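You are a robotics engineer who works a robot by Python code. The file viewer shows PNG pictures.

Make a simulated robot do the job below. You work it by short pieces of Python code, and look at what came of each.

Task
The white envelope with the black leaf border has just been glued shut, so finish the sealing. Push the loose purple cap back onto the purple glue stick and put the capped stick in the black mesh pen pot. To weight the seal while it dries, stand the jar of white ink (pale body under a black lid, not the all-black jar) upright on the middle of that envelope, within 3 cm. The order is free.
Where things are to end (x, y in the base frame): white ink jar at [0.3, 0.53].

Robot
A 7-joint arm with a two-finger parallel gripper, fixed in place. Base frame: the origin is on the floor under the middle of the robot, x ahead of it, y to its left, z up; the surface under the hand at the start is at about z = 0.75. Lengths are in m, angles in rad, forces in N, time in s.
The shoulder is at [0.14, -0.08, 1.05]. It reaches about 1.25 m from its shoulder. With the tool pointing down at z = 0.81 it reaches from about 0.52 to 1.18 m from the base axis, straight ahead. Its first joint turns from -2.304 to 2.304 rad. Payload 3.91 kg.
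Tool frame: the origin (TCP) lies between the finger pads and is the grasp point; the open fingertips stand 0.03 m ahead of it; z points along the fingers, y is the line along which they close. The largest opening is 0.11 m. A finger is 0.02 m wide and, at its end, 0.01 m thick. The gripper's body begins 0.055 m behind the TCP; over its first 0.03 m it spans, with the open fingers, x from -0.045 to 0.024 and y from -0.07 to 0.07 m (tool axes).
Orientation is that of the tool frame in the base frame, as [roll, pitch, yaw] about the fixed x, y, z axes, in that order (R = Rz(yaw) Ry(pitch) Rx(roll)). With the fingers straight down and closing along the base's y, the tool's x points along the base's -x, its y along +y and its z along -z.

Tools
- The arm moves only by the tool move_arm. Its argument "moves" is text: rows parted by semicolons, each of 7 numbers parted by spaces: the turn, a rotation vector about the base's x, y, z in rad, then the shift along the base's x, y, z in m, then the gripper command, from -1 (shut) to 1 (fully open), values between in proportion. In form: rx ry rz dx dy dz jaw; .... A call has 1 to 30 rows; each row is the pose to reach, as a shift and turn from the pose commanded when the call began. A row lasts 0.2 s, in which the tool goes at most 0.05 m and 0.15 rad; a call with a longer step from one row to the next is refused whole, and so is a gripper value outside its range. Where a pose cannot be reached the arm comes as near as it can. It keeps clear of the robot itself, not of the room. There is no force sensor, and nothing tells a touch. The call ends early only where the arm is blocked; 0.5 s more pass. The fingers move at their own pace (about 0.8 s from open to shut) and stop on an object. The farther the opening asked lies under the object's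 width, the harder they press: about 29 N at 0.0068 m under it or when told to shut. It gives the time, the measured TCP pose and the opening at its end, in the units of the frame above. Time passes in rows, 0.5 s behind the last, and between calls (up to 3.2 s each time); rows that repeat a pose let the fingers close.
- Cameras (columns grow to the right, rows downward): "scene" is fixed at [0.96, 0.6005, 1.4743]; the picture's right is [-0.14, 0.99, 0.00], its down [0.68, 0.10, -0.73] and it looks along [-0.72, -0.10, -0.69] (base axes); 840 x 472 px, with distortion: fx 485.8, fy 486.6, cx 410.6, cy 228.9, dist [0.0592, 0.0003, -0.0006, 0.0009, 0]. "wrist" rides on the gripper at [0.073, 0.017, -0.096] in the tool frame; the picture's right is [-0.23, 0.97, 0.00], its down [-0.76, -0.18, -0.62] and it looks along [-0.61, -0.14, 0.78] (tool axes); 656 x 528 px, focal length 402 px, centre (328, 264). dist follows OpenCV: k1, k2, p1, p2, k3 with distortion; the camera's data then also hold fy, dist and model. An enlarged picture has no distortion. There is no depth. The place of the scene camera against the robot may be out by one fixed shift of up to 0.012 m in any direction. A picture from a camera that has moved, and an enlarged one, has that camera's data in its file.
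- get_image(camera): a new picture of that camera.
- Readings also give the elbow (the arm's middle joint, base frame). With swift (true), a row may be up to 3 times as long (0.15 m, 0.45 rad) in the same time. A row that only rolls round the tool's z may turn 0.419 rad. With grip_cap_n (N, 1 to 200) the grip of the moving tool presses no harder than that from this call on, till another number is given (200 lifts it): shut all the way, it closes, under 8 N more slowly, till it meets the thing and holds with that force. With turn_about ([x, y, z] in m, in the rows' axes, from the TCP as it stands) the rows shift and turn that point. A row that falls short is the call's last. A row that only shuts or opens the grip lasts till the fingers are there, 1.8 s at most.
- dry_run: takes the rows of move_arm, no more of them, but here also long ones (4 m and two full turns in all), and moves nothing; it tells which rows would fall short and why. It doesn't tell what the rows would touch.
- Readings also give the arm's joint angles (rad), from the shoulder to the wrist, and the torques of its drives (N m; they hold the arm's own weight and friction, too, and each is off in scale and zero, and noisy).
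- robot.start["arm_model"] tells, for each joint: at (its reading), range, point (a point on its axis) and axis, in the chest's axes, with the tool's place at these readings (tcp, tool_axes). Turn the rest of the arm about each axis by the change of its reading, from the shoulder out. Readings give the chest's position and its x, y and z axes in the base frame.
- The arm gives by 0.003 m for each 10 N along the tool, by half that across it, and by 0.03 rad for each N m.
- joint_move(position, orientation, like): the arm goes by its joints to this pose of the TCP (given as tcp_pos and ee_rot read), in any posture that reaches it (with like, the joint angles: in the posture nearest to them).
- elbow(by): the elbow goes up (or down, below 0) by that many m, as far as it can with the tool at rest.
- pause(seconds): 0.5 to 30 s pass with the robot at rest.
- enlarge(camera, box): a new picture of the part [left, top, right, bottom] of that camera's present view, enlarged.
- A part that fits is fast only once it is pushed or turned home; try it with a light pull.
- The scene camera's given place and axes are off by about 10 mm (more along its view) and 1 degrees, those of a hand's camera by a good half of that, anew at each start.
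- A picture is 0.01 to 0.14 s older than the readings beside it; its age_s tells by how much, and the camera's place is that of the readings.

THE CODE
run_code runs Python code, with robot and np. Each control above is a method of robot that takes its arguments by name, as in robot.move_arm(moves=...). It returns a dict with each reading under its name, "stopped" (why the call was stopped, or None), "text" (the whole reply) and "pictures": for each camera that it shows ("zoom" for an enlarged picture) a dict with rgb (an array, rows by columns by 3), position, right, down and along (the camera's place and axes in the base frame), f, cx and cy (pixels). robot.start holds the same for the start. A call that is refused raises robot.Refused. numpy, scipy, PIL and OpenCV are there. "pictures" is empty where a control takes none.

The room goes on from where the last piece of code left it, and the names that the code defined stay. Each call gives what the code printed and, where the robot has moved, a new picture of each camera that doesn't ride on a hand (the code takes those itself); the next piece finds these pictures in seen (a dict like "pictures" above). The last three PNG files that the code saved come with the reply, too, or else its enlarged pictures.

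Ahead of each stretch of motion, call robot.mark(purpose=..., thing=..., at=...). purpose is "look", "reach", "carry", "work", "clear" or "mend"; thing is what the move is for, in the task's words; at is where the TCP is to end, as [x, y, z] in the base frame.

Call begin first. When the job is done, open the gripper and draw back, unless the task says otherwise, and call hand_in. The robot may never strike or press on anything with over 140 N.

Request:
begin()

```text
The code runs in /workdir/runs/start0.
time_s: 0.0
tcp_pos: [0.2836, 0.4444, 1.1027]
ee_rot: [-3.141, 0.001, -3.141]
gripper_width: 0.1098
joint angles: [-1.3, 0.145, 0.005, 2.086, -0.002, 0.911, 1.306]
joint torques: [-2.27, -23.97, 1.08, -13.29, 0.12, 0.26, -0.58]
elbow: [0.1722, 0.04, 1.5798]
chest position: [0.1397, 0.0003, 1.0495]
chest axes: [[1.0, 0.0, 0.0], [0.0, 1.0, 0.0], [0.0, 0.0, 1.0]]
at 0 s; pictures: scene
```

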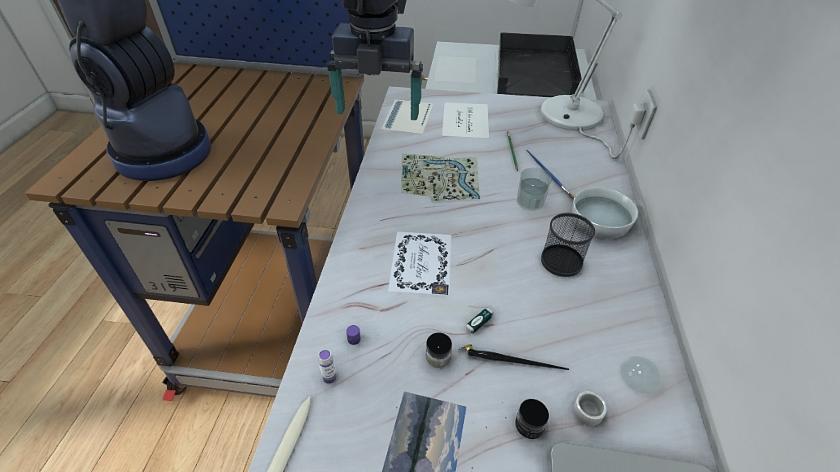

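```python
import json
print({k:(v if k!='pictures' else None) for k,v in robot.start.items()})
p=robot.start['pictures']['scene']
print({k:v for k,v in p.items() if k!='rgb'})
from PIL import Image
Z={}
for n,b in dict(glue=[290,305,400,395],jar=[400,300,510,390],pot=[510,190,630,290]).items():
    r=robot.enlarge(camera='scene',box=b)
    Z[n]=r['pictures']['zoom']
    print({k:v for k,v in Z[n].items() if k!='rgb'},Z[n]['rgb'].shape)
```

```text
{'stopped': None, 'text': 'time_s: 0.0\ntcp_pos: [0.2836, 0.4444, 1.1027]\nee_rot: [-3.141, 0.001, -3.141]\ngripper_width: 0.1098\njoint angles: [-1.3, 0.145, 0.005, 2.086, -0.002, 0.911, 1.306]\njoint torques: [-2.27, -23.97, 1.08, -13.29, 0.12, 0.26, -0.58]\nelbow: [0.1722, 0.04, 1.5798]\nchest position: [0.1397, 0.0003, 1.0495]\nchest axes: [[1.0, 0.0, 0.0], [0.0, 1.0, 0.0], [0.0, 0.0, 1.0]]', 'time_s': 0.0, 'tcp_pos': [0.2836, 0.4444, 1.1027], 'ee_rot': [-3.141, 0.001, -3.141], 'gripper_width': 0.1098, 'joint angles': [-1.3, 0.145, 0.005, 2.086, -0.002, 0.911, 1.306], 'joint torques': [-2.27, -23.97, 1.08, -13.29, 0.12, 0.26, -0.58], 'elbow': [0.1722, 0.04, 1.5798], 'chest position': [0.1397, 0.0003, 1.0495], 'chest axes': [[1.0, 0.0, 0.0], [0.0, 1.0, 0.0], [0.0, 0.0, 1.0]], 'pictures': None, 'arm_model': {'at': [-1.30044, 0.14434, 0.00471, 2.08567, -0.00087, 0.91159, 1.30568], 'range': [[-2.25147, 2.25147], [-1.46608, 2.05949], [-2.56563, 2.56563], [0.03491, 2.56563], [-2.86234, 2.86234], [-2.00713, 2.00713], [-3.00197, 3.00197]], 'point': [[0.0, -0.08, -0.1698], [0.0, -0.08, 0.0002], [0.0062, -0.0575, 0.1607], [0.0323, 0.0375, 0.529], [0.0726, 0.1857, 0.4663], [0.1429, 0.4446, 0.2584], [0.1429, 0.4446, 0.1884]], 'axis': [[0.0, 0.0, -1.0], [-0.9637, 0.267, 0.0], [0.0384, 0.1386, 0.9896], [-0.9649, 0.2625, 0.0007], [0.2071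, 0.7629, -0.6125], [-0.9651, 0.2619, -0.0001], [0.0001, 0.0, -1.0]], 'slides': [False, False, False, False, False, False, False], 'tcp': [0.1429, 0.4447, 0.0534], 'tool_axes': [[-1.0, -0.0001, -0.0001], [-0.0001, 1.0, 0.0], [0.0001, 0.0, -1.0]]}}
{'position': array([0.96  , 0.6005, 1.4743]), 'right': array([-0.1389,  0.9903,  0.    ]), 'down': array([ 0.6789,  0.0952, -0.7281]), 'along': array([-0.721 , -0.1011, -0.6855]), 'f': 485.8, 'cx': 410.6, 'cy': 228.9, 'fy': 486.6, 'dist': array([ 0.0592,  0.0003, -0.0006,  0.0009,  0.    ]), 'model': 'radial', 'age_s': 0.13}
{'position': array([0.96  , 0.6005, 1.4743]), 'right': array([-0.1389,  0.9903,  0.    ]), 'down': array([ 0.6789,  0.0952, -0.7281]), 'along': array([-0.721 , -0.1011, -0.6855]), 'f': 2584.8, 'cx': 767.6, 'cy': -402.5, 'age_s': 0.13} (475, 840, 3)
{'position': array([0.96  , 0.6005, 1.4743]), 'right': array([-0.1389,  0.9903,  0.    ]), 'down': array([ 0.6789,  0.0952, -0.7281]), 'along': array([-0.721 , -0.1011, -0.6855]), 'f': 2584.8, 'cx': 184.8, 'cy': -376.3, 'age_s': 0.13} (475, 840, 3)
{'position': array([0.96  , 0.6005, 1.4743]), 'right': array([-0.1389,  0.9903,  0.    ]), 'down': array([ 0.6789,  0.0952, -0.7281]), 'along': array([-0.721 , -0.1011, -0.6855]), 'f': 2317.3, 'cx': -332.7, 'cy': 184.3, 'age_s': 0.13} (475, 840, 3)
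at 0 s; pictures: 002_zoom.png, 003_zoom.png, 004_zoom.png
```

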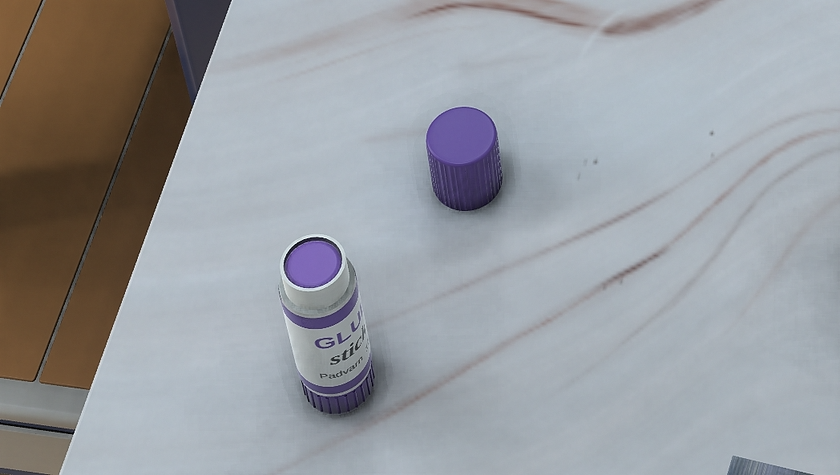

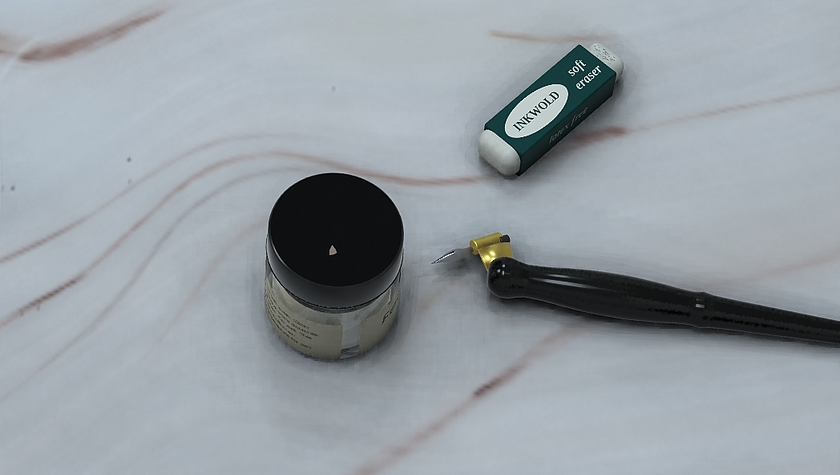

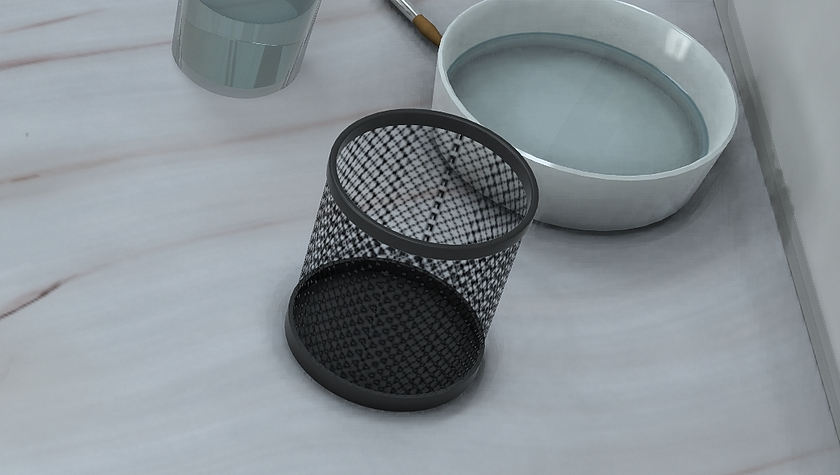

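```python
def save(p,n):
    Image.fromarray(p['rgb']).save(n)
r=robot.get_image(camera='wrist'); W0=r['pictures']['wrist']; print({k:v for k,v in W0.items() if k!='rgb'})
save(W0,'w0.png')
for n,b in dict(env=[370,220,480,305],jar2=[490,380,620,455]).items():
    r=robot.enlarge(camera='scene',box=b)
    Z[n]=r['pictures']['zoom']; save(Z[n],n+'.png')
    print({k:v for k,v in Z[n].items() if k!='rgb'},Z[n]['rgb'].shape)
```

```text
{'position': array([0.2088, 0.4621, 1.1994]), 'right': array([0.2277, 0.9738, 0.0021]), 'down': array([ 0.7609, -0.1793,  0.6235]), 'along': array([ 0.6076, -0.1403, -0.7817]), 'f': 402.0, 'cx': 328.0, 'cy': 264.0, 'age_s': 0.128}
{'position': array([0.96  , 0.6005, 1.4743]), 'right': array([-0.1389,  0.9903,  0.    ]), 'down': array([ 0.6789,  0.0952, -0.7281]), 'along': array([-0.721 , -0.1011, -0.6855]), 'f': 2718.3, 'cx': 339.6, 'cy': 49.8, 'age_s': 0.13} (475, 840, 3)
{'position': array([0.96  , 0.6005, 1.4743]), 'right': array([-0.1389,  0.9903,  0.    ]), 'down': array([ 0.6789,  0.0952, -0.7281]), 'along': array([-0.721 , -0.1011, -0.6855]), 'f': 3104.1, 'cx': -487.7, 'cy': -948.6, 'age_s': 0.13} (475, 840, 3)
at 0 s; pictures: w0.png, env.png, jar2.png
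```

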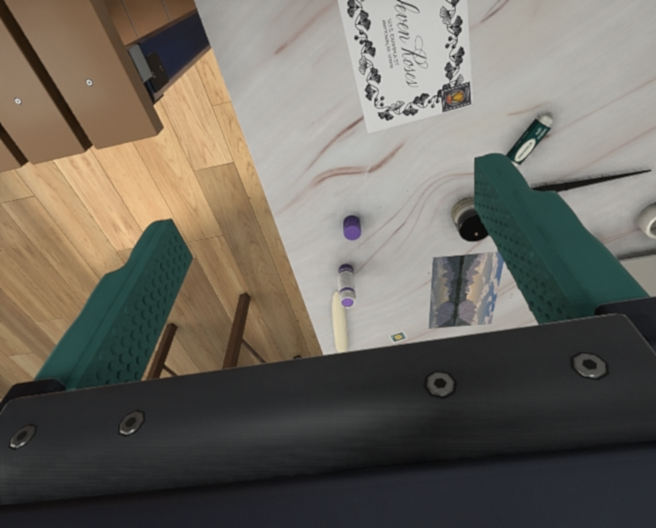

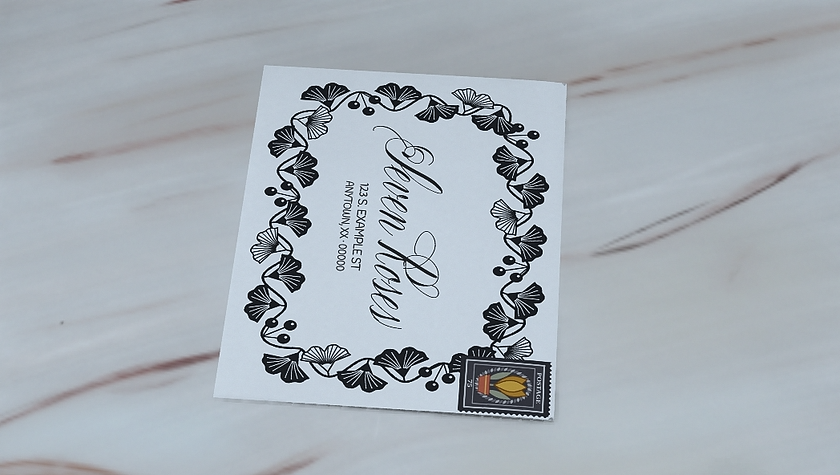

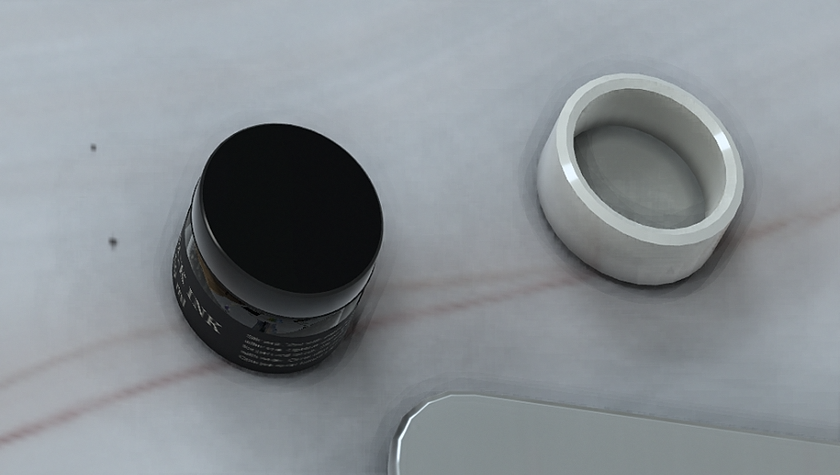

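```python
import cv2
from scipy.spatial.transform import Rotation as Rot
from scipy.optimize import least_squares
def ray(p,u,v):
    if 'dist' in p and p.get('dist') is not None:
        K=np.array([[p['f'],0,p['cx']],[0,p.get('fy',p['f']),p['cy']],[0,0,1]])
        x,y=cv2.undistortPoints(np.array([[[u,v]]],float),K,np.array(p['dist'],float))[0,0]
    else:
        x,y=(u-p['cx'])/p['f'],(v-p['cy'])/p['f']
    d=np.array(p['along'])+x*np.array(p['right'])+y*np.array(p['down'])
    return np.array(p['position']),d/np.linalg.norm(d)
def onz(p,u,v,z):
    o,d=ray(p,u,v); return o+d*(z-o[2])/d[2]
def proj(p,X):
    X=np.atleast_2d(X)-p['position']
    x=X@p['right']/(X@p['along']);y=X@p['down']/(X@p['along'])
    if 'dist' in p:
        k1,k2,p1,p2,k3=p['dist'];r2=x*x+y*y;s=1+k1*r2+k2*r2**2+k3*r2**3
        x,y=x*s+2*p1*x*y+p2*(r2+2*x*x),y*s+p1*(r2+2*y*y)+2*p2*x*y
    return np.c_[p['cx']+p['f']*x,p['cy']+p.get('fy',p['f'])*y]
def tri(*rays):
    A=np.zeros((3,3));b=np.zeros(3)
    for o,d in rays:
        M=np.eye(3)-np.outer(d,d);A+=M;b+=M@o
    X=np.linalg.solve(A,b)
    return X,[np.linalg.norm(np.cross(X-o,d)) for o,d in rays]
np.set_printoptions(precision=4,suppress=True)
S0=robot.start['pictures']['scene']
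for n,b in dict(wg=[300,200,400,320],wj=[430,170,530,260],we=[330,0,500,140]).items():
    r=robot.enlarge(camera='wrist',box=b)
    Z[n]=r['pictures']['zoom']; save(Z[n],n+'.png')
    print({k:v for k,v in Z[n].items() if k!='rgb'},Z[n]['rgb'].shape)
print('env',[onz(Z['env'],*q,0.75) for q in [(264,65),(567,83),(553,421),(214,397)]])
print('cap',onz(Z['glue'],467,182,0.75),'stick',onz(Z['glue'],338,385,0.75),'jar',onz(Z['jar'],333,305,0.75),'pot',onz(Z['pot'],385,340,0.75))
```

```text
{'position': array([0.2088, 0.4621, 1.1994]), 'right': array([0.2277, 0.9738, 0.0021]), 'down': array([ 0.7609, -0.1793,  0.6235]), 'along': array([ 0.6076, -0.1403, -0.7817]), 'f': 1768.8, 'cx': 231.2, 'cy': 281.6, 'age_s': 0.128} (528, 656, 3)
{'position': array([0.2088, 0.4621, 1.1994]), 'right': array([0.2277, 0.9738, 0.0021]), 'down': array([ 0.7609, -0.1793,  0.6235]), 'along': array([ 0.6076, -0.1403, -0.7817]), 'f': 2358.4, 'cx': -563.7, 'cy': 551.5, 'age_s': 0.128} (528, 656, 3)
{'position': array([0.2088, 0.4621, 1.1994]), 'right': array([0.2277, 0.9738, 0.0021]), 'down': array([ 0.7609, -0.1793,  0.6235]), 'along': array([ 0.6076, -0.1403, -0.7817]), 'f': 1516.1, 'cx': -0.1, 'cy': 995.7, 'age_s': 0.128} (528, 656, 3)
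env [array([0.2107, 0.4659, 0.75  ]), array([0.2045, 0.5827, 0.75  ]), array([0.3702, 0.5909, 0.75  ]), array([0.3758, 0.4752, 0.75  ])]
cap [0.4903 0.4346 0.75  ] stick [0.568  0.4116 0.75  ] jar [0.506  0.5846 0.75  ] pot [0.2515 0.8096 0.75  ]
at 0 s; pictures: wg.png, wj.png, we.png
```

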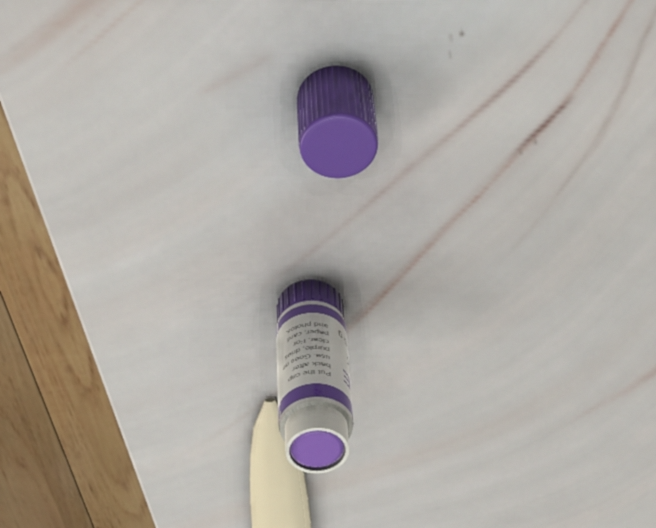

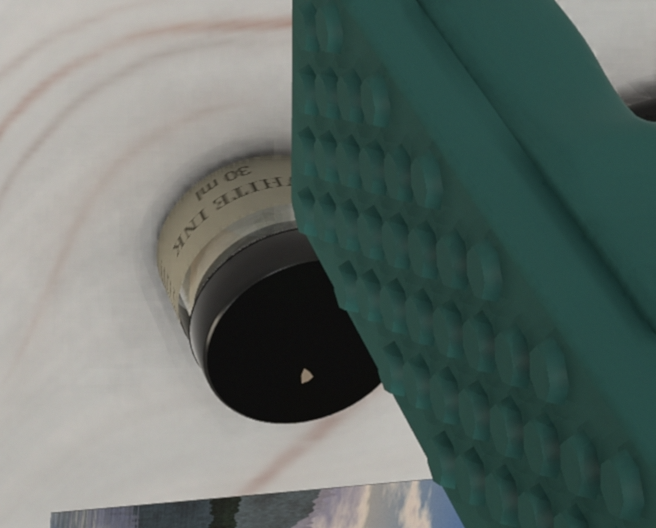

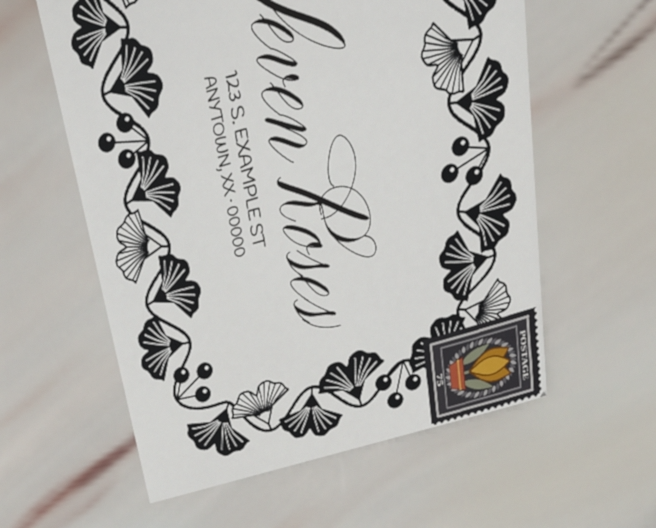

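```python
pairs={'envBL':(('env',214,397),('we',150,502)),'envBR':(('env',553,421),('we',545,396)),
'captop':(('glue',461.5,135.5),('wg',338.5,146)),'sticktop':(('glue',313.5,263),('wg',317,449.5)),
'jarspot':(('jar',333,250),('wj',306,376)),'speck':(('glue',595.5,161),('wg',461.5,34)),
'berry':(('env',447,371),('we',413,381))}
for k,(a,b) in pairs.items():
    X,e=tri(ray(Z[a[0]],*a[1:]),ray(Z[b[0]],*b[1:])); print(k,X,np.array(e))
print(robot.dry_run(moves='0 0 0 0.22 0.14 -0.25 1')['text'])
import inspect
print([m for m in dir(robot) if not m.startswith('_')])
```

```text
envBL [0.3806 0.4724 0.7554] [0.0038 0.0038]
envBR [0.376  0.5873 0.7554] [0.0039 0.0039]
captop [0.4928 0.4318 0.7799] [0.0039 0.0039]
sticktop [0.5693 0.4087 0.8211] [0.0042 0.0042]
jarspot [0.5174 0.5795 0.7966] [0.0044 0.0044]
speck [0.4798 0.4719 0.7546] [0.0039 0.0039]
berry [0.362  0.5499 0.759 ] [0.0037 0.0037]
every row is in reach
['Refused', 'start']
at 0 s; pictures: scene
```

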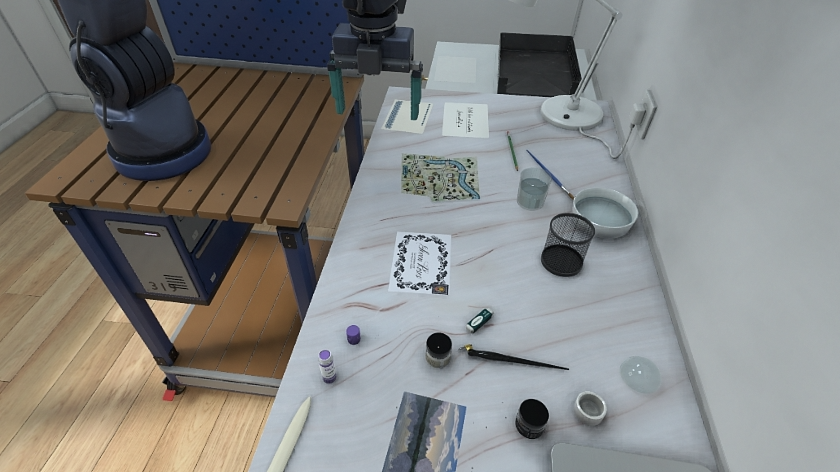

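```python
for n,c,b in [('grip','scene',[310,10,440,130]),('fl','wrist',[110,190,230,290]),('fr','wrist',[440,130,560,230])]:
    r=robot.enlarge(camera=c,box=b)
    Z[n]=r['pictures']['zoom']; save(Z[n],n+'.png')
tcp0=np.array(robot.start['tcp_pos']);R0=Rot.from_euler('xyz',robot.start['ee_rot']).as_matrix()
for n in ['grip','fl','fr']:
    im=Z[n]['rgb'].copy()
    for sy in(-1,1):
        P=[tcp0+R0@np.array([sx*.01,sy*yy,.03]) for sx,yy in[(-1,.055),(1,.055),(1,.065),(-1,.065)]]
        uv=proj(Z[n],np.array(P)); print(n,uv.round(0).tolist())
        cv2.polylines(im,[uv.round().astype(np.int32)],True,(255,0,0),1)
    Image.fromarray(im).save(n+'.png')
```

```text
grip [[269.0, 417.0], [281.0, 391.0], [257.0, 389.0], [244.0, 415.0]]
grip [[544.0, 437.0], [551.0, 411.0], [576.0, 413.0], [569.0, 439.0]]
fl [[479.0, 373.0], [358.0, 154.0], [228.0, 181.0], [357.0, 396.0]]
fl [[1971.0, 81.0], [1971.0, -189.0], [2137.0, -225.0], [2122.0, 52.0]]
fr [[-1263.0, 690.0], [-1384.0, 471.0], [-1515.0, 498.0], [-1385.0, 713.0]]
fr [[228.0, 398.0], [229.0, 127.0], [394.0, 92.0], [380.0, 369.0]]
at 0 s; pictures: grip.png, fl.png, fr.png
```

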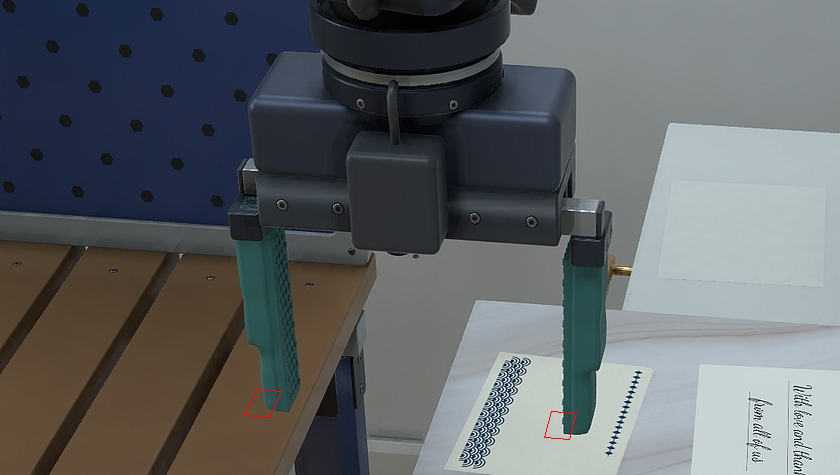

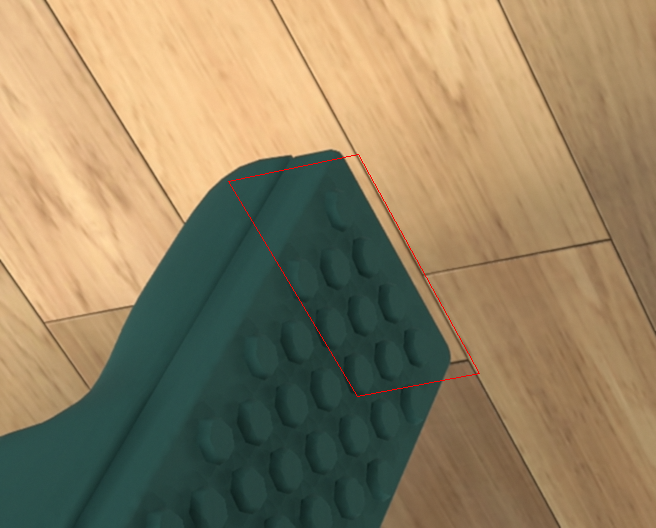

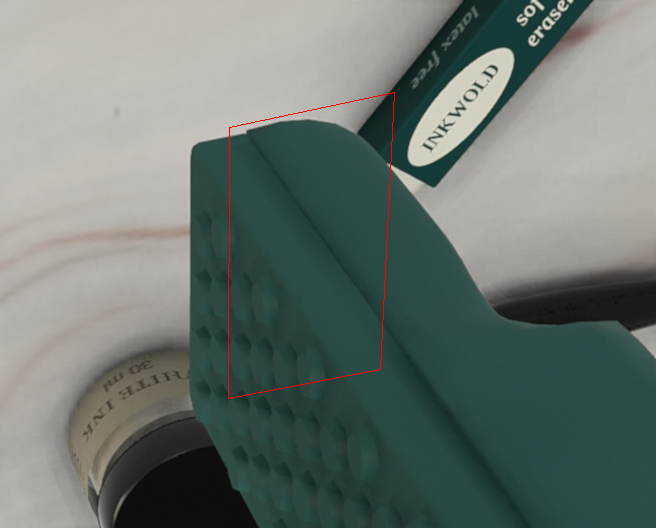

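```python
from scipy.interpolate import CubicSpline, PchipInterpolator
RD=np.diag([-1.,1,-1])
def Ryaw(deg): return Rot.from_euler('z',deg,degrees=True).as_matrix()@RD
cmd=dict(p=np.array([0.2830,0.4446,1.1028]),yaw=0.,w=0.11)
def jaw(w): return float(np.clip(2*w/0.11-1,-1,1))
LOG=[]
def rows_for(way,yaw=None,w=None,vmax=0.04,n=None,yaw_end=1.0,w_span=(0,1)):
    P=np.array([cmd['p']]+[np.array(q,float) for q in way])
    if len(P)>2:   # bezier through control points
        t=np.linspace(0,1,400)[:,None];from math import comb
        k=len(P)-1;C=sum(comb(k,i)*t**i*(1-t)**(k-i)*P[i] for i in range(k+1))
    else: C=np.linspace(P[0],P[1],400)
    s=np.r_[0,np.cumsum(np.linalg.norm(np.diff(C,axis=0),axis=1))];L=s[-1]
    yaw=cmd['yaw'] if yaw is None else yaw; w=cmd['w'] if w is None else w
    dy=np.radians(yaw-cmd['yaw'])
    if n is None: n=int(max(2,np.ceil(1.5*L/vmax),np.ceil(1.5*abs(dy)/0.135/yaw_end)))
    sm=lambda u:(lambda x:x*x*(3-2*x))(np.clip(u,0,1))
    rows=[]
    for i in range(1,n+1):
        u=i/n;q=np.array([np.interp(sm(u)*L,s,C[:,j]) for j in range(3)]) if L>1e-9 else P[-1]
        ww=cmd['w']+(w-cmd['w'])*sm((u-w_span[0])/(w_span[1]-w_span[0]))
        rows.append([0,0,dy*sm(u/yaw_end),*(q-cmd['p']),jaw(ww)])
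    return rows,P[-1],yaw,w
def txt(rows): return '; '.join(' '.join('%.5f'%x for x in r) for r in rows)
def go(way,yaw=None,w=None,cap=None,**k):
    rows,p,yaw,w=rows_for(way,yaw,w,**k)
    kw={} if cap is None else dict(grip_cap_n=cap)
    r=robot.move_arm(moves=txt(rows),**kw)
    if r['stopped'] is None: cmd.update(p=p.copy(),yaw=yaw,w=w)
    else: print('STOPPED',r['stopped'])
    print(len(rows),'rows; cmd',p,yaw,w);print(r['text']);LOG.append(r);return r
V=[dict(p=W0,tcp=tcp0,rot=np.array(robot.start['ee_rot']),cmd=cmd['p'].copy(),yaw=0.,w=.11)]
def snap(r,name):
    p=robot.get_image(camera='wrist')['pictures']['wrist']
    V.append(dict(p=p,tcp=np.array(r['tcp_pos']),rot=np.array(r['ee_rot']),cmd=cmd['p'].copy(),yaw=cmd['yaw'],w=r['gripper_width']))
    save(p,name+'.png');return p
def zoom(n,c,b,sv=True):
    Z[n]=robot.enlarge(camera=c,box=[int(round(x)) for x in b])['pictures']['zoom']
    if sv: save(Z[n],n+'.png')
    return Z[n]
# keep sharp tiles of this still view for later calibration
def tiles():
    T=[]
    for b in [[0,0,246,198],[205,0,451,198],[410,0,656,198],[0,165,246,363],[205,165,451,363],[410,165,656,363]]:
        T.append(robot.enlarge(camera='wrist',box=b)['pictures']['zoom'])
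    return T
V[0]['tiles']=tiles()
robot.mark(purpose='reach',thing='jar of white ink',at=[0.510,0.577,0.795])
r=go([[0.47,0.555,1.05],[0.510,0.577,0.885]],yaw=-45,w=0.075)
W1=snap(r,'w1');V[-1]['tiles']=tiles()
```

```text
14 rows; cmd [0.51  0.577 0.885] -45 0.075
time_s: 3.4
tcp_pos: [0.5097, 0.578, 0.8849]
ee_rot: [3.139, 0.002, 2.358]
gripper_width: 0.075
joint angles: [-1.175, 0.717, -0.159, 1.695, 0.152, 0.74, 1.724]
joint torques: [-1.8, -46.35, -1.39, -11.39, -0.19, 0.21, -0.64]
elbow: [0.2949, 0.2741, 1.4307]
joints allow a turn about the tool's z of: [1.92, -5.585]
chest position: [0.1398, 0.0004, 1.0495]
chest axes: [[1.0, 0.0, -0.0001], [0.0, 1.0, 0.0], [0.0001, 0.0, 1.0]]
at 3 s; pictures: scene, w1.png
```

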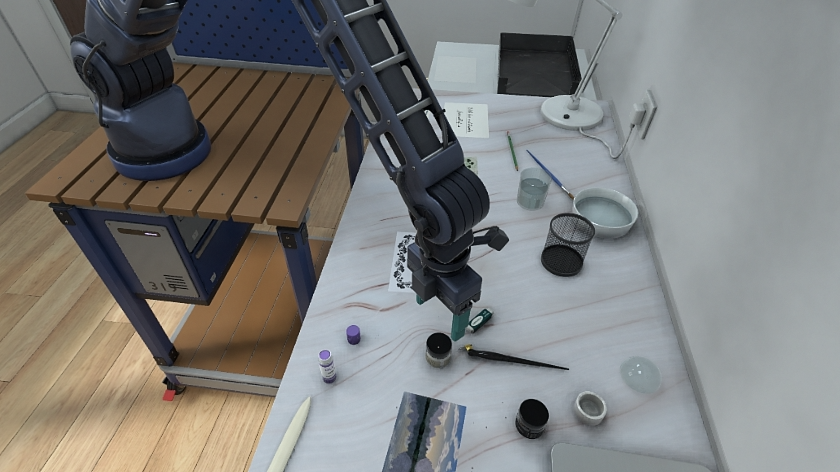

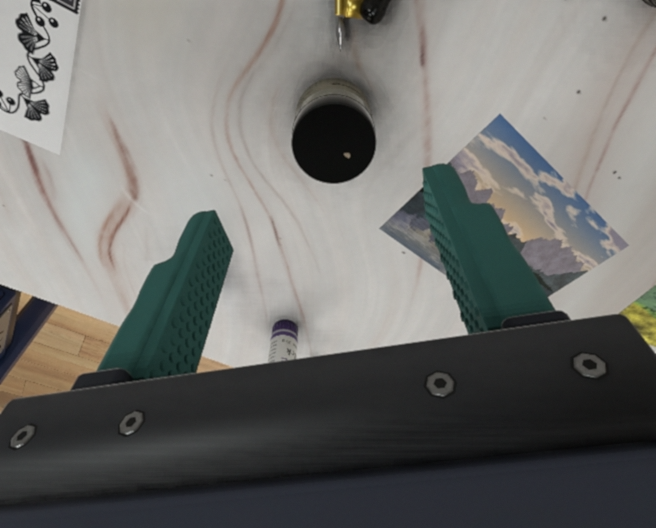

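```python
zoom('j1','wrist',[270,65,400,195])
for v in V: 
    p=v['p'];R=Rot.from_euler('xyz',v['rot']).as_matrix()
    print(R.T@(p['position']-v['tcp']),R.T@p['right'],R.T@p['down'],R.T@p['along'])
def ortho(ps,box,z,res=0.0004):
    xs=np.arange(box[0],box[1],res);ys=np.arange(box[2],box[3],res)
    X,Y=np.meshgrid(xs,ys,indexing='ij');P=np.c_[X.ravel(),Y.ravel(),np.full(X.size,z)]
    out=np.zeros(X.shape+(3,),np.uint8)
    for p in ps:
        uv=proj(p,P).astype(np.float32);h,w=p['rgb'].shape[:2]
        ok=((uv[:,0]>2)&(uv[:,0]<w-3)&(uv[:,1]>2)&(uv[:,1]<h-3)&((P-p['position'])@p['along']>0)).reshape(X.shape)
        im=cv2.remap(p['rgb'],uv[:,0].reshape(X.shape),uv[:,1].reshape(X.shape),cv2.INTER_LINEAR)
        out[ok]=im[ok]
    return out
box=[0.30,0.75,0.36,0.72]
O=[ortho(v['tiles'],box,0.752) for v in V]
Image.fromarray(np.hstack(O)).save('o.png')
```

```text
[ 0.0747  0.0177 -0.0968] [-0.2283  0.9737 -0.0024] [-0.7614 -0.1801 -0.6226] [-0.6067 -0.1402  0.7824]
[ 0.0731  0.0153 -0.0968] [-0.2257  0.9742  0.0007] [-0.7623 -0.1761 -0.6227] [-0.6066 -0.141   0.7825]
at 3 s; pictures: j1.png, o.png
```

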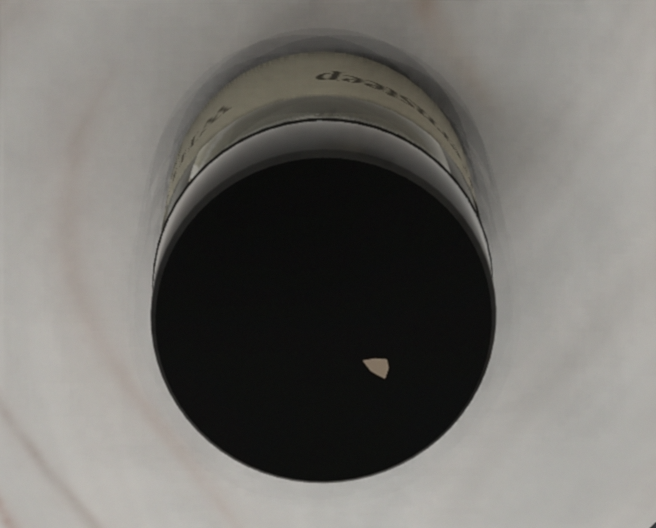

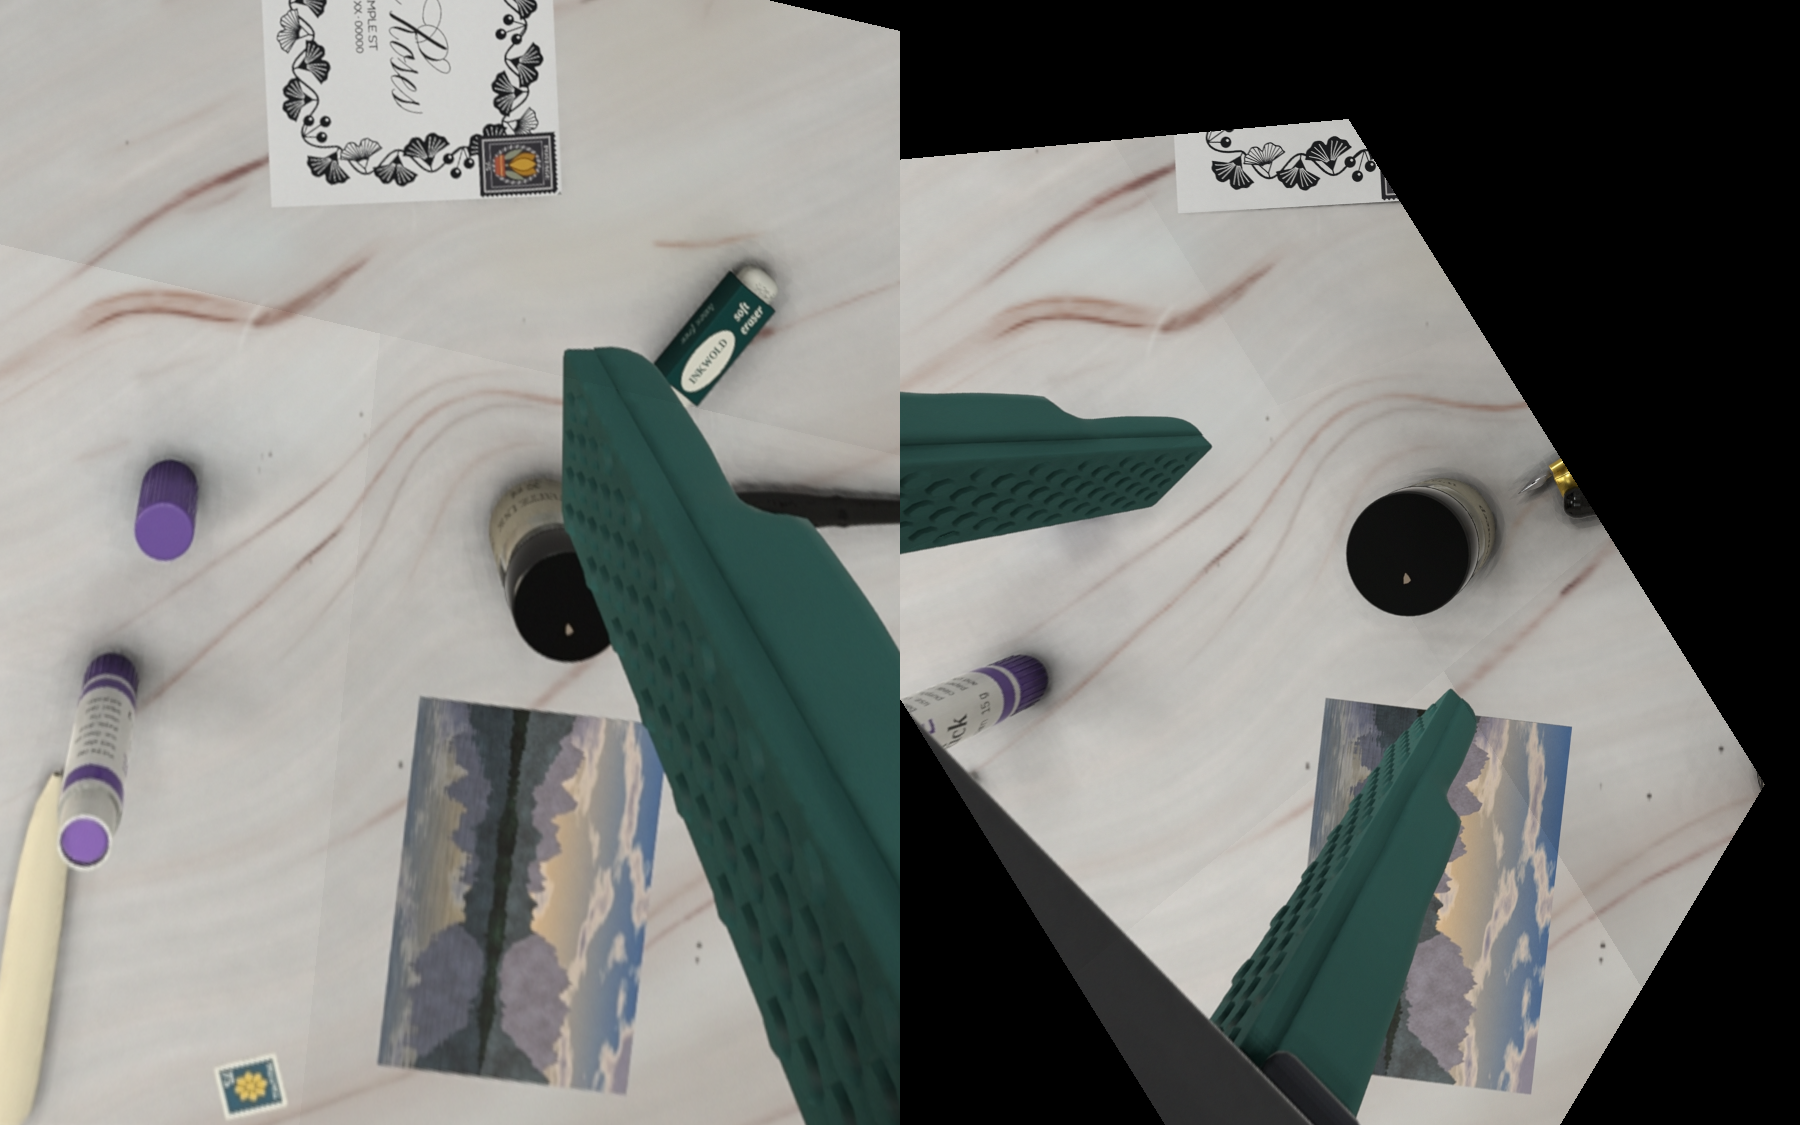

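```python
X,e=tri(ray(Z['wj'],306,376),ray(Z['j1'],378,367));print('spot',X,e)
def circ(P):
    A=np.c_[2*P[:,:2],np.ones(len(P))];s=np.linalg.lstsq(A,(P[:,:2]**2).sum(1),rcond=None)[0]
    r=np.sqrt(s[2]+s[0]**2+s[1]**2);return s[:2],r,np.std(np.linalg.norm(P[:,:2]-s[:2],axis=1))
for z in(0.79,0.795,0.80):
    print(z,circ(np.array([onz(Z['j1'],*q,z) for q in[(152,315),(324,482),(495,318),(325,152),(202,433),(446,434)]])),
      circ(np.array([onz(Z['wj'],*q,z) for q in[(205,360),(285,422),(230,405),(380,388),(300,262),(235,295)]])),
      circ(np.array([onz(Z['jar'],*q,z) for q in[(268,230),(335,173),(403,228),(336,287)]])))
print('jar base edge',onz(Z['j1'],322,52,0.752),onz(Z['j1'],322,52,0.75))
print('pot rim',[ (z,circ(np.array([onz(Z['pot'],*q,z) for q in[(328,165),(410,109),(538,195),(460,253),(370,227),(500,137)]]))) for z in(0.84,0.85,0.86)])
print('pot base',circ(np.array([onz(Z['pot'],*q,0.752) for q in[(285,335),(400,411),(482,372),(330,390),(450,402)]])))
```

```text
spot [0.5204 0.5762 0.7931] [np.float64(0.00017082092195106087), np.float64(0.0001708209219513487)]
0.79 (array([0.5128, 0.576 ]), np.float64(0.020770455976545282), np.float64(0.00011081272710598069)) (array([0.5144, 0.5776]), np.float64(0.020784514000828497), np.float64(0.0003701671496158377)) (array([0.5042, 0.5837]), np.float64(0.020748254377204702), np.float64(0.0001466337070456611))
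0.795 (array([0.5117, 0.5776]), np.float64(0.02022842946360365), np.float64(0.00010792095447795676)) (array([0.5106, 0.5762]), np.float64(0.02053067284302208), np.float64(0.0003656463002067005)) (array([0.5075, 0.5838]), np.float64(0.02059665234316831), np.float64(0.00014556229314064887))
0.8 (array([0.5105, 0.5793]), np.float64(0.019686402950648673), np.float64(0.0001050291818499092)) (array([0.5069, 0.5747]), np.float64(0.020276831685221423), np.float64(0.00036112545079763106)) (array([0.5109, 0.5839]), np.float64(0.020445050309138655), np.float64(0.00014449087923555247))
jar base edge [0.5012 0.5946 0.752 ] [0.5014 0.5942 0.75  ]
pot rim [(0.84, (array([0.247 , 0.8098]), np.float64(0.04156788255844343), np.float64(0.0005258280641964945))), (0.85, (array([0.2582, 0.8065]), np.float64(0.040912547818439664), np.float64(0.0005175381688126713))), (0.86, (array([0.2695, 0.8032]), np.float64(0.04025721307843833), np.float64(0.0005092482734288409)))]
pot base (array([0.2516, 0.8085]), np.float64(0.04174289932892596), np.float64(0.00013622223349307638))
at 3 s; pictures: none, as the robot has not moved
```

```python
def go_grip(way,wpre,wend,cap=None,hold=1,**k):
    rows,p,yaw,w=rows_for(way,None,wpre,**k)
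    for i in range(hold): rows.append(rows[-1][:6]+[jaw(wend)])
    kw={} if cap is None else dict(grip_cap_n=cap)
    r=robot.move_arm(moves=txt(rows),**kw)
    if r['stopped'] is None: cmd.update(p=p.copy(),yaw=yaw,w=wend)
    else: print('STOPPED',r['stopped'])
    print(len(rows),'rows; cmd',p,yaw,wend);print(r['text']);LOG.append(r);return r
robot.mark(purpose='reach',thing='jar of white ink',at=[0.5125,0.5765,0.795])
r=go_grip([[0.5125,0.5765,0.86],[0.5125,0.5765,0.795]],0.066,0.0,cap=22,vmax=0.03)
W2=snap(r,'w2');V[-1]['tiles']=tiles()
zoom('s2','scene',[390,270,520,385]);
```

```text
6 rows; cmd [0.5125 0.5765 0.795 ] -45 0.0
time_s: 6.1
tcp_pos: [0.5111, 0.5772, 0.7946]
ee_rot: [3.139, 0.002, 2.358]
gripper_width: 0.0421
joint angles: [-1.157, 0.836, -0.14, 1.691, 0.173, 0.625, 1.705]
joint torques: [-2.23, -47.74, -1.11, -9.78, -0.04, 0.34, -0.55]
elbow: [0.3181, 0.3114, 1.3784]
joints allow a turn about the tool's z of: [1.92, -5.585]
chest position: [0.1397, 0.0003, 1.0495]
chest axes: [[1.0, 0.0, 0.0], [0.0, 1.0, 0.0], [0.0, 0.0, 1.0]]
at 6 s; pictures: scene, w2.png, s2.png
```

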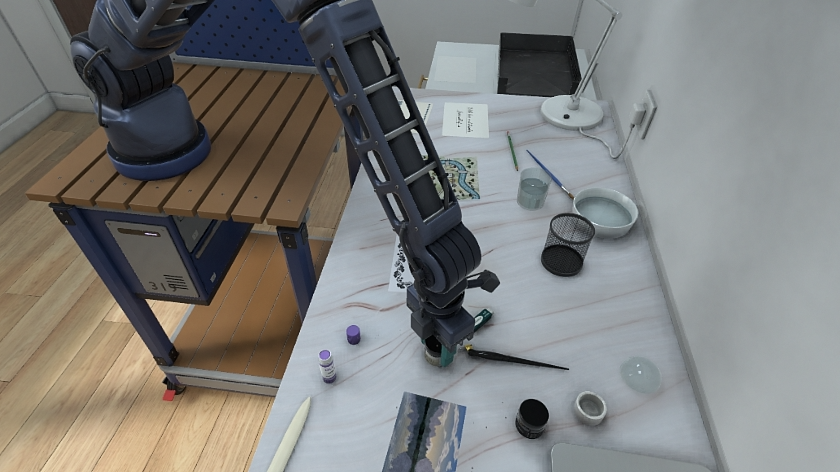

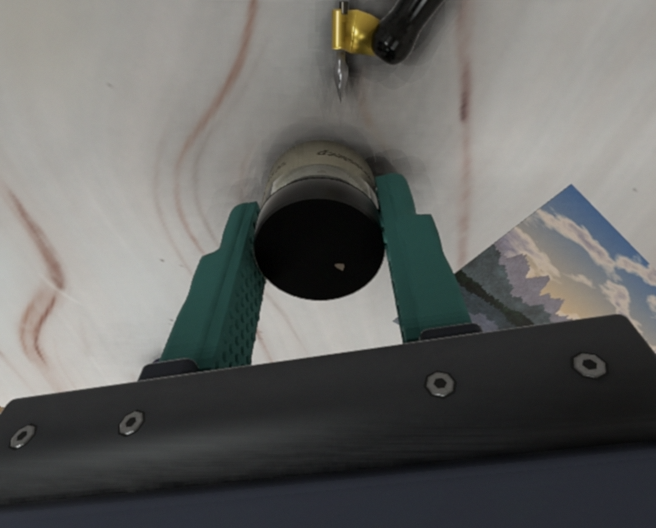

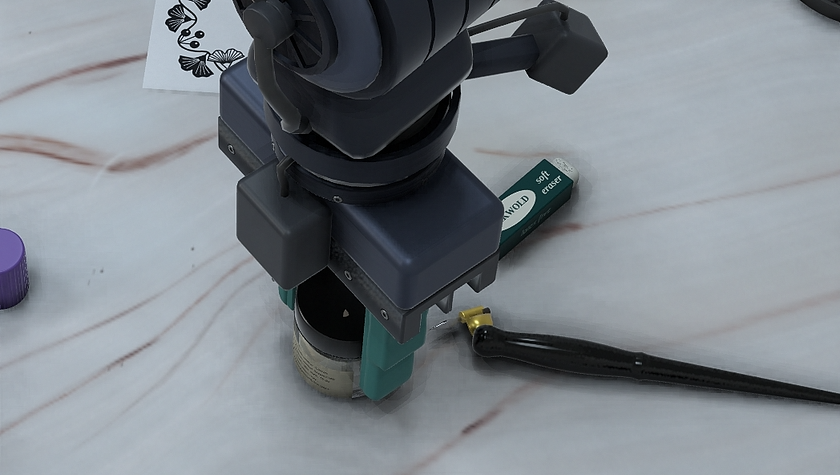

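```python
robot.mark(purpose='carry',thing='jar of white ink',at=[0.299,0.527,0.796])
r=go([[0.5125,0.5765,0.88],[0.45,0.56,0.875],[0.299,0.527,0.875],[0.299,0.527,0.86],[0.299,0.527,0.796]],vmax=0.035)
W3=snap(r,'w3');V[-1]['tiles']=tiles()
zoom('s3','scene',[360,190,500,305]);
```

```text
14 rows; cmd [0.299 0.527 0.796] -45 0.0
time_s: 9.3
tcp_pos: [0.299, 0.5277, 0.7972]
ee_rot: [3.139, 0.002, 2.358]
gripper_width: 0.0418
joint angles: [-1.429, 0.698, -0.138, 2.019, 0.204, 0.436, 1.922]
joint torques: [-1.56, -41.6, -0.63, -7.78, 0.05, 0.15, -0.61]
elbow: [0.1991, 0.2974, 1.4359]
joints allow a turn about the tool's z of: [1.92, -6.109]
chest position: [0.1397, 0.0004, 1.0495]
chest axes: [[1.0, 0.0, 0.0], [0.0, 1.0, 0.0], [0.0, 0.0, 1.0]]
at 9 s; pictures: scene, w3.png, s3.png
```

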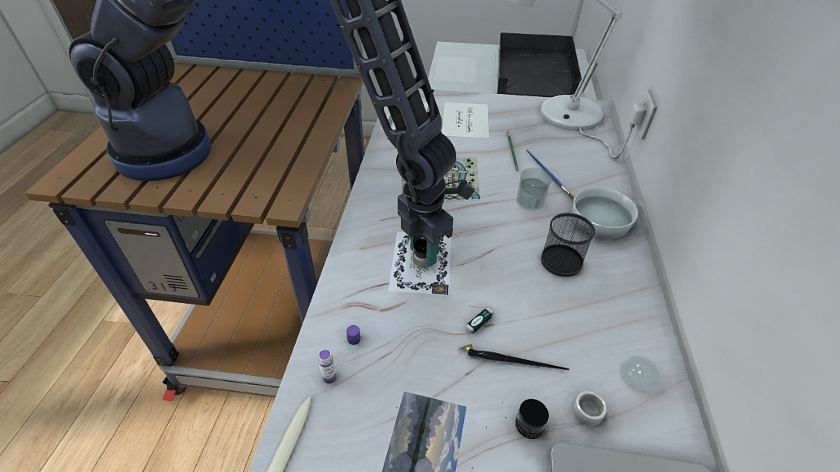

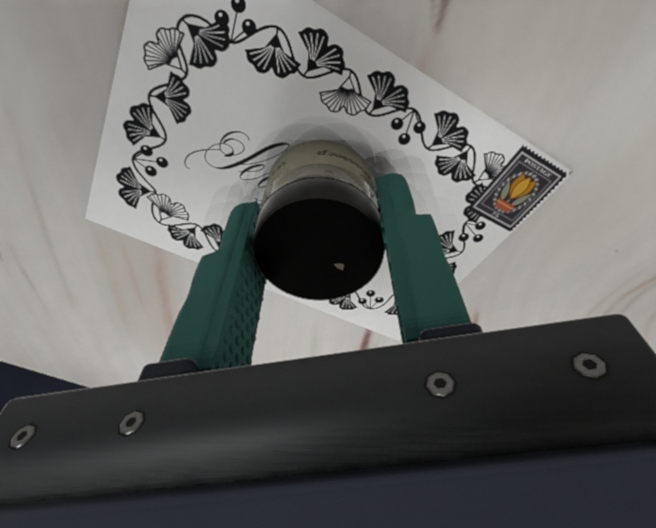

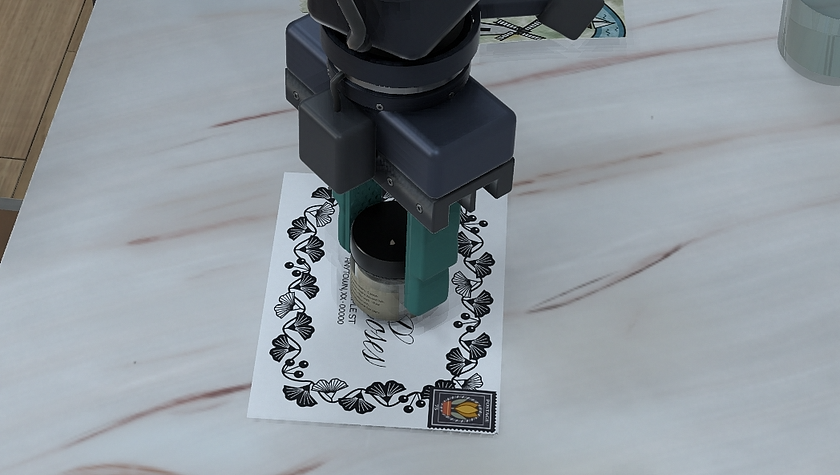

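```python
def go_rows(rows,p,yaw,w,cap=None):
    kw={} if cap is None else dict(grip_cap_n=cap)
    r=robot.move_arm(moves=txt(rows),**kw)
    if r['stopped'] is None: cmd.update(p=np.array(p,float),yaw=yaw,w=w)
    else: print('STOPPED',r['stopped'])
    print(len(rows),'rows; cmd',p,yaw,w);print(r['text']);LOG.append(r);return r
robot.mark(purpose='clear',thing='jar of white ink',at=[0.299,0.527,0.85])
rows=[[0,0,0,0,0,0,jaw(0.064)]]+[[0,0,0,0,0,dz,jaw(0.064)] for dz in(0.006,0.026,0.046,0.054)]
r=go_rows(rows,cmd['p']+[0,0,0.054],cmd['yaw'],0.064)
robot.mark(purpose='reach',thing='purple cap',at=[0.494,0.429,0.79])
r=go([[0.38,0.487,0.89],[0.494,0.429,0.865]],yaw=-10,w=0.05)
W4=snap(r,'w4');V[-1]['tiles']=tiles()
zoom('s4','scene',[370,220,480,305]);
```

```text
5 rows; cmd [0.299 0.527 0.85 ] -45 0.064
time_s: 11.2
tcp_pos: [0.2999, 0.5273, 0.8493]
ee_rot: [3.139, 0.002, 2.358]
gripper_width: 0.064
joint angles: [-1.45, 0.613, -0.166, 2.026, 0.188, 0.517, 1.934]
joint torques: [-2.28, -39.97, -1.29, -8.56, -0.12, 0.41, -0.55]
elbow: [0.1863, 0.264, 1.4656]
joints allow a turn about the tool's z of: [1.92, -6.109]
chest position: [0.1397, 0.0004, 1.0495]
chest axes: [[1.0, 0.0, -0.0001], [0.0, 1.0, -0.0001], [0.0001, 0.0001, 1.0]]
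9 rows; cmd [0.494 0.429 0.865] -10 0.05
time_s: 13.5
tcp_pos: [0.493, 0.4286, 0.8664]
ee_rot: [3.141, 0.0, 2.967]
gripper_width: 0.0509
joint angles: [-0.972, 0.572, -0.009, 2.042, 0.01, 0.524, 1.129]
joint torques: [-1.67, -38.2, 1.01, -8.49, -0.06, 0.06, -0.51]
elbow: [0.3261, 0.1937, 1.4809]
joints allow a turn about the tool's z of: [2.793, -5.061]
chest position: [0.1398, 0.0003, 1.0495]
chest axes: [[1.0, 0.0, -0.0001], [0.0, 1.0, 0.0], [0.0001, 0.0, 1.0]]
at 13 s; pictures: scene, w4.png, s4.png
```

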